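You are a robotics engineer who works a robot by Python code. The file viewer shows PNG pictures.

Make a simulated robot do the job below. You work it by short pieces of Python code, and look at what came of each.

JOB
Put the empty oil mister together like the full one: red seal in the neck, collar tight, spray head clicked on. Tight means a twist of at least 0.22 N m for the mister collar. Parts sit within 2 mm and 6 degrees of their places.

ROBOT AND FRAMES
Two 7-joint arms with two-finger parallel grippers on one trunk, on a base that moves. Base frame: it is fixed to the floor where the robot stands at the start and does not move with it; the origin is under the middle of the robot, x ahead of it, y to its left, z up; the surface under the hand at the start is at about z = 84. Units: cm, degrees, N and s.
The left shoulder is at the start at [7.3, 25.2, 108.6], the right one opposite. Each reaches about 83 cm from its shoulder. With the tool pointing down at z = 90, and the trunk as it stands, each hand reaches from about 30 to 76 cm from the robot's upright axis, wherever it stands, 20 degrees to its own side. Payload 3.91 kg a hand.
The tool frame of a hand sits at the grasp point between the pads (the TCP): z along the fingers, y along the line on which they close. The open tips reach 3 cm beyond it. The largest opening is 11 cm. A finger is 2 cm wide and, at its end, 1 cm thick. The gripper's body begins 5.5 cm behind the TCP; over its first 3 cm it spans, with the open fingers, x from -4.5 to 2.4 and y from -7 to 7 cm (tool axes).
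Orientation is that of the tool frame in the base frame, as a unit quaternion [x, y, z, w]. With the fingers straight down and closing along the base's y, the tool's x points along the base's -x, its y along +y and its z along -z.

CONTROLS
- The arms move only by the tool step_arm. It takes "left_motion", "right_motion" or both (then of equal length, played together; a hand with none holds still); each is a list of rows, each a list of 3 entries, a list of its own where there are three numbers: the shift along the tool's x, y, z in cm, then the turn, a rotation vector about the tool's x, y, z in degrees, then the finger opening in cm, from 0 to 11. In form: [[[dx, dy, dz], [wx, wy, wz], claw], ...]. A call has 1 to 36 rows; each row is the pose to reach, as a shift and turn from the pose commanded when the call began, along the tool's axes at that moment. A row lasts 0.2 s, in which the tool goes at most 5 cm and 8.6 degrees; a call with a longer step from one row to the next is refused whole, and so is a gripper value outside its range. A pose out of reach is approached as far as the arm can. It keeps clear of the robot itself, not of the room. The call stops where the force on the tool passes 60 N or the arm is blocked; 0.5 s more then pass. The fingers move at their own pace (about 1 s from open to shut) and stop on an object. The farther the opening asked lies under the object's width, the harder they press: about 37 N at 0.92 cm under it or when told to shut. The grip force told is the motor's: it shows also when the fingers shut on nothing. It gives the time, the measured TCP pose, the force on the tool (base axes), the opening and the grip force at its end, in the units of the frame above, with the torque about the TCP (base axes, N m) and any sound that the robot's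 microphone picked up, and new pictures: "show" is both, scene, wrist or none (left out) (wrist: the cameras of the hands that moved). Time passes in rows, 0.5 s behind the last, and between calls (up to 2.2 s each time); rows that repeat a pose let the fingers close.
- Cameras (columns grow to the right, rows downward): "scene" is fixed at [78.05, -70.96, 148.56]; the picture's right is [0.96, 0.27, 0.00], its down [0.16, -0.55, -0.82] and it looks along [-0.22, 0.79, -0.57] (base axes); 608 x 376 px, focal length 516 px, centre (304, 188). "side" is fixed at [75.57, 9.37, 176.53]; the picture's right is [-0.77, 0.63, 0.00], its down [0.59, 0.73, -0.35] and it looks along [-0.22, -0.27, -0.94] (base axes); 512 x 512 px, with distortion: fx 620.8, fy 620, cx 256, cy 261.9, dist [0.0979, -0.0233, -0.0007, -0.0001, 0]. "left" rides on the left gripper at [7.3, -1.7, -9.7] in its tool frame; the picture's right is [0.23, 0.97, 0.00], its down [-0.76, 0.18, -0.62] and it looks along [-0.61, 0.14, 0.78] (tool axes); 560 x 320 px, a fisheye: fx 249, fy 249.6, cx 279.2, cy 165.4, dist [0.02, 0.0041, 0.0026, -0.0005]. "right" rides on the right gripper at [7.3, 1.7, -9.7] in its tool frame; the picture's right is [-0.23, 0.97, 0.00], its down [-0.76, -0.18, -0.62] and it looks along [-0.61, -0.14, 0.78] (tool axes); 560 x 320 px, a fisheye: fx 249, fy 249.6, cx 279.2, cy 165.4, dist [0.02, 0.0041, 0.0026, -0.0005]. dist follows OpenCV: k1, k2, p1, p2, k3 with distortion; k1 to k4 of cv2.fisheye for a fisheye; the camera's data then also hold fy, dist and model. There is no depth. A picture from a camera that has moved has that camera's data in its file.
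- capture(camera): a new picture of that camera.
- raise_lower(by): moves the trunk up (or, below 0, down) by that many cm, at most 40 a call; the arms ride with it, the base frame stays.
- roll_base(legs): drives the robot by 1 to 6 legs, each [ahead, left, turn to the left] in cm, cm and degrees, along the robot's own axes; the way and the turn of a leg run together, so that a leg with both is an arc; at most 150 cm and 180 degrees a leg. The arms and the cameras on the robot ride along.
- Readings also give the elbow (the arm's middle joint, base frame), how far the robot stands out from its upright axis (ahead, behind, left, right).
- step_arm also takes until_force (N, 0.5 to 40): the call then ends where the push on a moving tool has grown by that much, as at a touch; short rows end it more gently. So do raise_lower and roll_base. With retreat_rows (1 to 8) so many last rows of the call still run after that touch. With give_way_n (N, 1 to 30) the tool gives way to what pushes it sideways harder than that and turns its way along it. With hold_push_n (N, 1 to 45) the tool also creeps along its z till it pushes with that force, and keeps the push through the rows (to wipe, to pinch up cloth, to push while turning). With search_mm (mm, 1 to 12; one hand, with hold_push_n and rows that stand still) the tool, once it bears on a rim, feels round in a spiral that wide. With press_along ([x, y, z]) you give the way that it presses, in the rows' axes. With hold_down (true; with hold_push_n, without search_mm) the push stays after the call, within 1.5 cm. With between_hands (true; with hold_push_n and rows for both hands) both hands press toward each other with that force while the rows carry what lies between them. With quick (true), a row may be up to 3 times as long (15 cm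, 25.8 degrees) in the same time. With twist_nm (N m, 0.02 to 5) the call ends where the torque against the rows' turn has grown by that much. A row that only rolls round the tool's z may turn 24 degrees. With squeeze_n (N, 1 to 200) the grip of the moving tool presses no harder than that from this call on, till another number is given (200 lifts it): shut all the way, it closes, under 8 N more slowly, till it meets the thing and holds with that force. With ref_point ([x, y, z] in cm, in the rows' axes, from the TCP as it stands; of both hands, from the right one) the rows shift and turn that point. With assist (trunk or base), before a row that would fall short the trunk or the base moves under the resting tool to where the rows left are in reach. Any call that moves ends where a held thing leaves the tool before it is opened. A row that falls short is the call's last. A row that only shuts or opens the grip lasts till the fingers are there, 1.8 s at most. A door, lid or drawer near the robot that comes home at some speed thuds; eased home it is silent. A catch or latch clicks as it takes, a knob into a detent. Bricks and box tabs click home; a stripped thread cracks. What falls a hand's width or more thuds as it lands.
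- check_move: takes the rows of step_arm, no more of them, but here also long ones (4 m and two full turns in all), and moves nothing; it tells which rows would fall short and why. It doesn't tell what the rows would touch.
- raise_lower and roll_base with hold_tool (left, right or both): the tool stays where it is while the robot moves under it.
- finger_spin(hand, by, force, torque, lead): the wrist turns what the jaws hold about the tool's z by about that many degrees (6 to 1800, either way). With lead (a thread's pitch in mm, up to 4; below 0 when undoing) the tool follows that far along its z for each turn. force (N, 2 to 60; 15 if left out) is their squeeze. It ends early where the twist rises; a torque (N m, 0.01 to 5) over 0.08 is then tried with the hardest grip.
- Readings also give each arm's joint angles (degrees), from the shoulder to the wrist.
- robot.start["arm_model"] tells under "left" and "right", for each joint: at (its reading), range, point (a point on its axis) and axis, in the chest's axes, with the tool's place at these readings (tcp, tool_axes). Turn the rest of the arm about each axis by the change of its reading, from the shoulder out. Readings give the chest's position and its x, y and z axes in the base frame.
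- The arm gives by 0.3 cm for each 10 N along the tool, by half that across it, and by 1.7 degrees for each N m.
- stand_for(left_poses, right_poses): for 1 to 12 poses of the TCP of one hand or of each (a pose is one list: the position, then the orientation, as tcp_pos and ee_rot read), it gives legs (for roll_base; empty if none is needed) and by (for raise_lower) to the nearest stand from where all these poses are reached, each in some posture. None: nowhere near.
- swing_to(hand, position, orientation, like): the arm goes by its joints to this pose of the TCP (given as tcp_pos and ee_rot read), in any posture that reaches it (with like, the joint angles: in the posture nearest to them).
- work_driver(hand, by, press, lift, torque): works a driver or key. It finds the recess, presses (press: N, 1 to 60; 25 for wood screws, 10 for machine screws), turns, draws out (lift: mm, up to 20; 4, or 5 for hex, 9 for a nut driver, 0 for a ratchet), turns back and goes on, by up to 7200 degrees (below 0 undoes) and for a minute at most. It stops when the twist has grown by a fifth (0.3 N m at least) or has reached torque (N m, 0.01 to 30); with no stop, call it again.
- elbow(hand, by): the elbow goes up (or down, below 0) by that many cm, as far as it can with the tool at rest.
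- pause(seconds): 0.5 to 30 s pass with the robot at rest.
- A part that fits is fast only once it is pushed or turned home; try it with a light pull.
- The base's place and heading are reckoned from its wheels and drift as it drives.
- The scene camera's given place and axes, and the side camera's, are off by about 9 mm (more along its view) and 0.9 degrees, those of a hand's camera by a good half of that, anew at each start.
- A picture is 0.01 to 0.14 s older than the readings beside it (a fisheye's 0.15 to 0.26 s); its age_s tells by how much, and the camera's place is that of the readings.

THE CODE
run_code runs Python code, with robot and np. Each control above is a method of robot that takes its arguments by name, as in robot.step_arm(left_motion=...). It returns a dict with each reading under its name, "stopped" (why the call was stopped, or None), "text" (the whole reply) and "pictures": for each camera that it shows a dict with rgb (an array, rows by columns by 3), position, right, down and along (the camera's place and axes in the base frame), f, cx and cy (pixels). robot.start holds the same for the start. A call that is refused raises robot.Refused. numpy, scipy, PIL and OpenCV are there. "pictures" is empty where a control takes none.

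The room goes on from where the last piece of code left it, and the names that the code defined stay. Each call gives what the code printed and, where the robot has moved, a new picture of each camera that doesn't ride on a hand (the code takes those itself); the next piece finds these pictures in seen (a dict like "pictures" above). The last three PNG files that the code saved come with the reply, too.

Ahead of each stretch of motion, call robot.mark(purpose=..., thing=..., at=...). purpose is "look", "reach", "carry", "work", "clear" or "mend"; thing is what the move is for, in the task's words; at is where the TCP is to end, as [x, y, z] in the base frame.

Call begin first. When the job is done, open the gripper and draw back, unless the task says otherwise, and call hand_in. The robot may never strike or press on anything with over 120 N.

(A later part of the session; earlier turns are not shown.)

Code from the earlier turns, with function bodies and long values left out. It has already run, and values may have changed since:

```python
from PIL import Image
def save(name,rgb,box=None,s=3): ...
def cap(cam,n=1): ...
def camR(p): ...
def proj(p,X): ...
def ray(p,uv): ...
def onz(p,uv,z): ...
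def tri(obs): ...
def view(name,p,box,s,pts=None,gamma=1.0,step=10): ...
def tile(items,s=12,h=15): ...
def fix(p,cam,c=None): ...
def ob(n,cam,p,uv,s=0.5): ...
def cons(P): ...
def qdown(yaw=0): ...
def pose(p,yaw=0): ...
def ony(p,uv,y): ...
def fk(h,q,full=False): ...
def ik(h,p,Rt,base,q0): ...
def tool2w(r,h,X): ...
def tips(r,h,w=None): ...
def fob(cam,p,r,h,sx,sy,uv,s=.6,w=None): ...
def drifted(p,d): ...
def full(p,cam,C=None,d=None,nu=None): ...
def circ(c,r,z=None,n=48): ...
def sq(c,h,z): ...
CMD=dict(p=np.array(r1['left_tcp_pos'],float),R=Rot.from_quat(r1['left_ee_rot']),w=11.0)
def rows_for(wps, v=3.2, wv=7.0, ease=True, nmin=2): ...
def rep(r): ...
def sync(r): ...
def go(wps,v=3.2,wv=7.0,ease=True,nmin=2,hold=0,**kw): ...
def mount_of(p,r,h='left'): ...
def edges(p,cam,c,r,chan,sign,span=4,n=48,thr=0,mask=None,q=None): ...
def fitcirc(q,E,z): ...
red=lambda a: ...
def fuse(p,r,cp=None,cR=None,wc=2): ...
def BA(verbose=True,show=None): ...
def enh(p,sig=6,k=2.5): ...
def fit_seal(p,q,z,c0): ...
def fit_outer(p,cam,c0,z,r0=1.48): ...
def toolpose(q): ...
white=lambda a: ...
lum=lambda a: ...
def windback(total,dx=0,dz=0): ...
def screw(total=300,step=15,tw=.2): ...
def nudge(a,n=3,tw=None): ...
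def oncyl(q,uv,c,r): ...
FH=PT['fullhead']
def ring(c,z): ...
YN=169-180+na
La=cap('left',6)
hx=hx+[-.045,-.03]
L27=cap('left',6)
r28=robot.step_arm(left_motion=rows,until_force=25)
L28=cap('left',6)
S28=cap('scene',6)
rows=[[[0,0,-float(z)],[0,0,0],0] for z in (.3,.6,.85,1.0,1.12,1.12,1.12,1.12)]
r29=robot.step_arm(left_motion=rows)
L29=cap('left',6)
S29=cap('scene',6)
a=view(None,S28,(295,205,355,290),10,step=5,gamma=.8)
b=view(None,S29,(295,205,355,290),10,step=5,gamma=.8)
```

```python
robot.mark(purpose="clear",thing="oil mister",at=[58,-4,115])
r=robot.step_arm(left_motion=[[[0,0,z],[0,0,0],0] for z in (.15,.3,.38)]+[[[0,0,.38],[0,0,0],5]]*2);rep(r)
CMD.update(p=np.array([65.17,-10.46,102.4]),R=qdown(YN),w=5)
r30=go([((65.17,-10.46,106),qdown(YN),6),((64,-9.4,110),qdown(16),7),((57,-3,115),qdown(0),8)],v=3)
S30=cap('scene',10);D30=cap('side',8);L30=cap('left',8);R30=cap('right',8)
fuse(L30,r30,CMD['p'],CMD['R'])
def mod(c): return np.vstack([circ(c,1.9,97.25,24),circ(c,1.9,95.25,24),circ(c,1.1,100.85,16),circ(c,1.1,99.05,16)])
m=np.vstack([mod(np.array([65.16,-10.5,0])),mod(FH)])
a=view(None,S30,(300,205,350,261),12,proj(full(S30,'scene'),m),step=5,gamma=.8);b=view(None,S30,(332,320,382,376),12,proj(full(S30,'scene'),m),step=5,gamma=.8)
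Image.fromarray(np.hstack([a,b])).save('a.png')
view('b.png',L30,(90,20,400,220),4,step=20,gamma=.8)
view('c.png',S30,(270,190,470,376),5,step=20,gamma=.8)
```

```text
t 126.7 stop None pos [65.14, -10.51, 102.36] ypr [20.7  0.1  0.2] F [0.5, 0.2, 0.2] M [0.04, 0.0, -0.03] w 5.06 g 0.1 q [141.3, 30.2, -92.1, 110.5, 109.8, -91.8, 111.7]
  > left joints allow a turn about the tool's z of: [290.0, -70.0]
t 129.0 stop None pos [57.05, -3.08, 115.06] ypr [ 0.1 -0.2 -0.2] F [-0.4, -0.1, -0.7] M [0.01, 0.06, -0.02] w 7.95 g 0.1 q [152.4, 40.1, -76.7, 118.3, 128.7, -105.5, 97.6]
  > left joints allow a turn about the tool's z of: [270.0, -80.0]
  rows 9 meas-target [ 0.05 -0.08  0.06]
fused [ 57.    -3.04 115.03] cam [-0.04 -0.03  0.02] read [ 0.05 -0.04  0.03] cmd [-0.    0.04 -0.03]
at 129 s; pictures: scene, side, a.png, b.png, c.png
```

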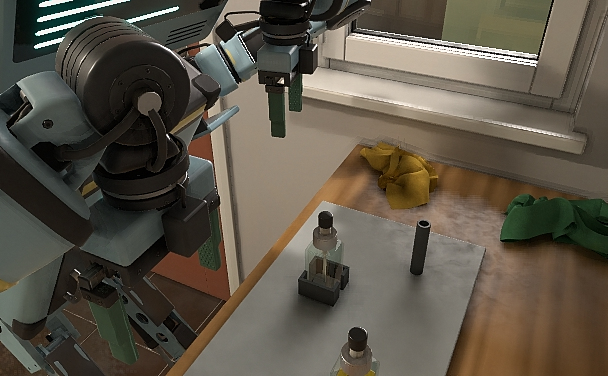

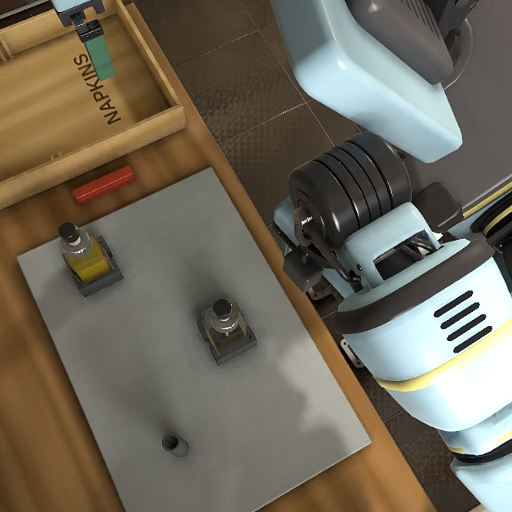

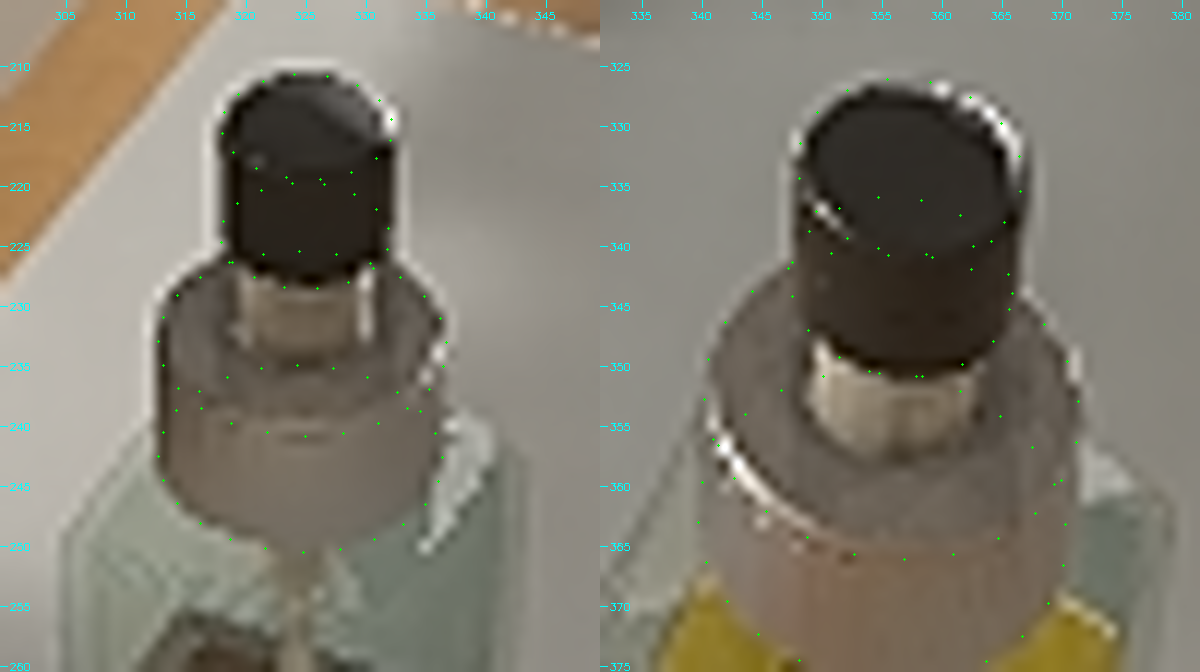

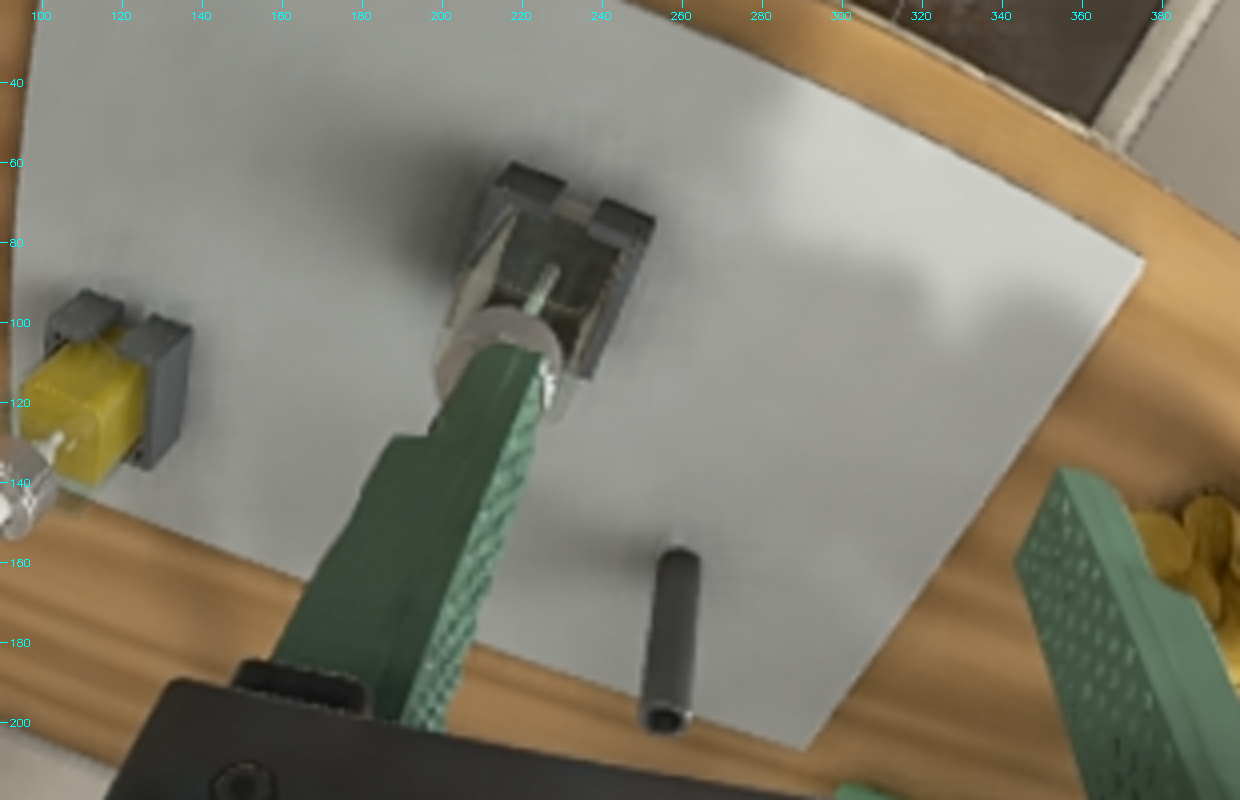

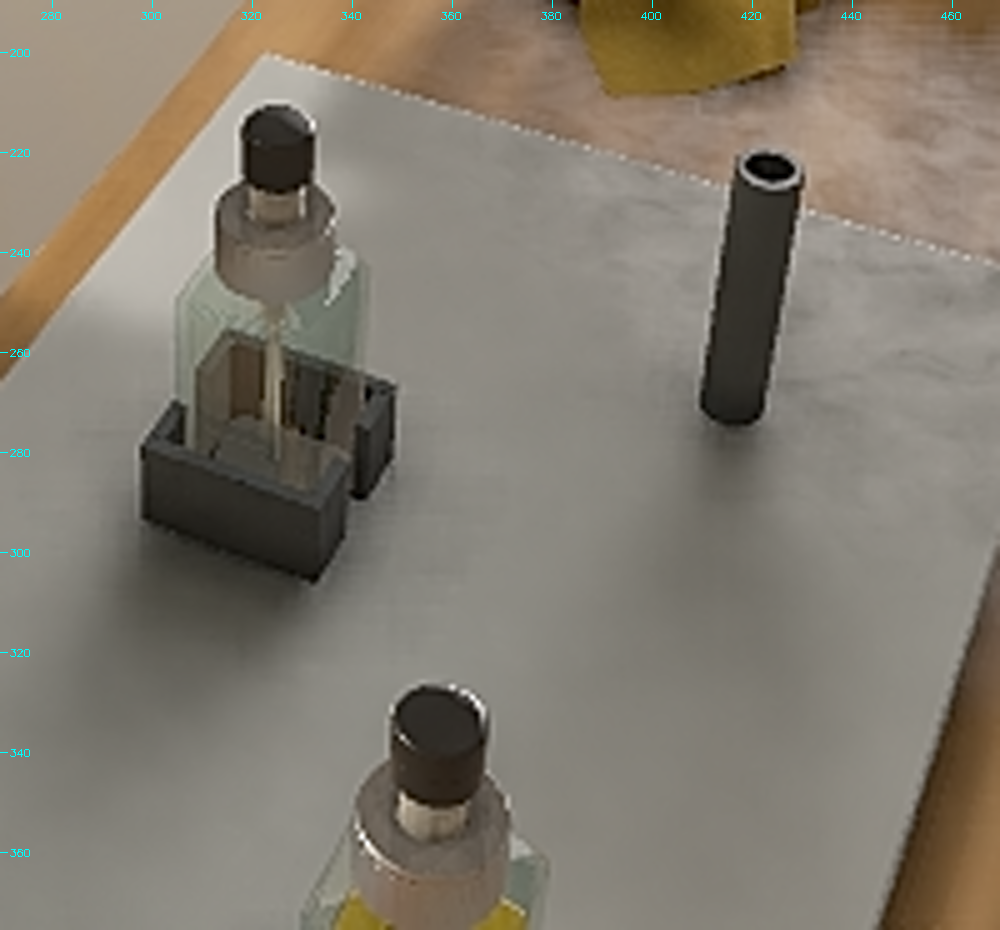

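Request:
hand_in()

```text
Handed in.
```

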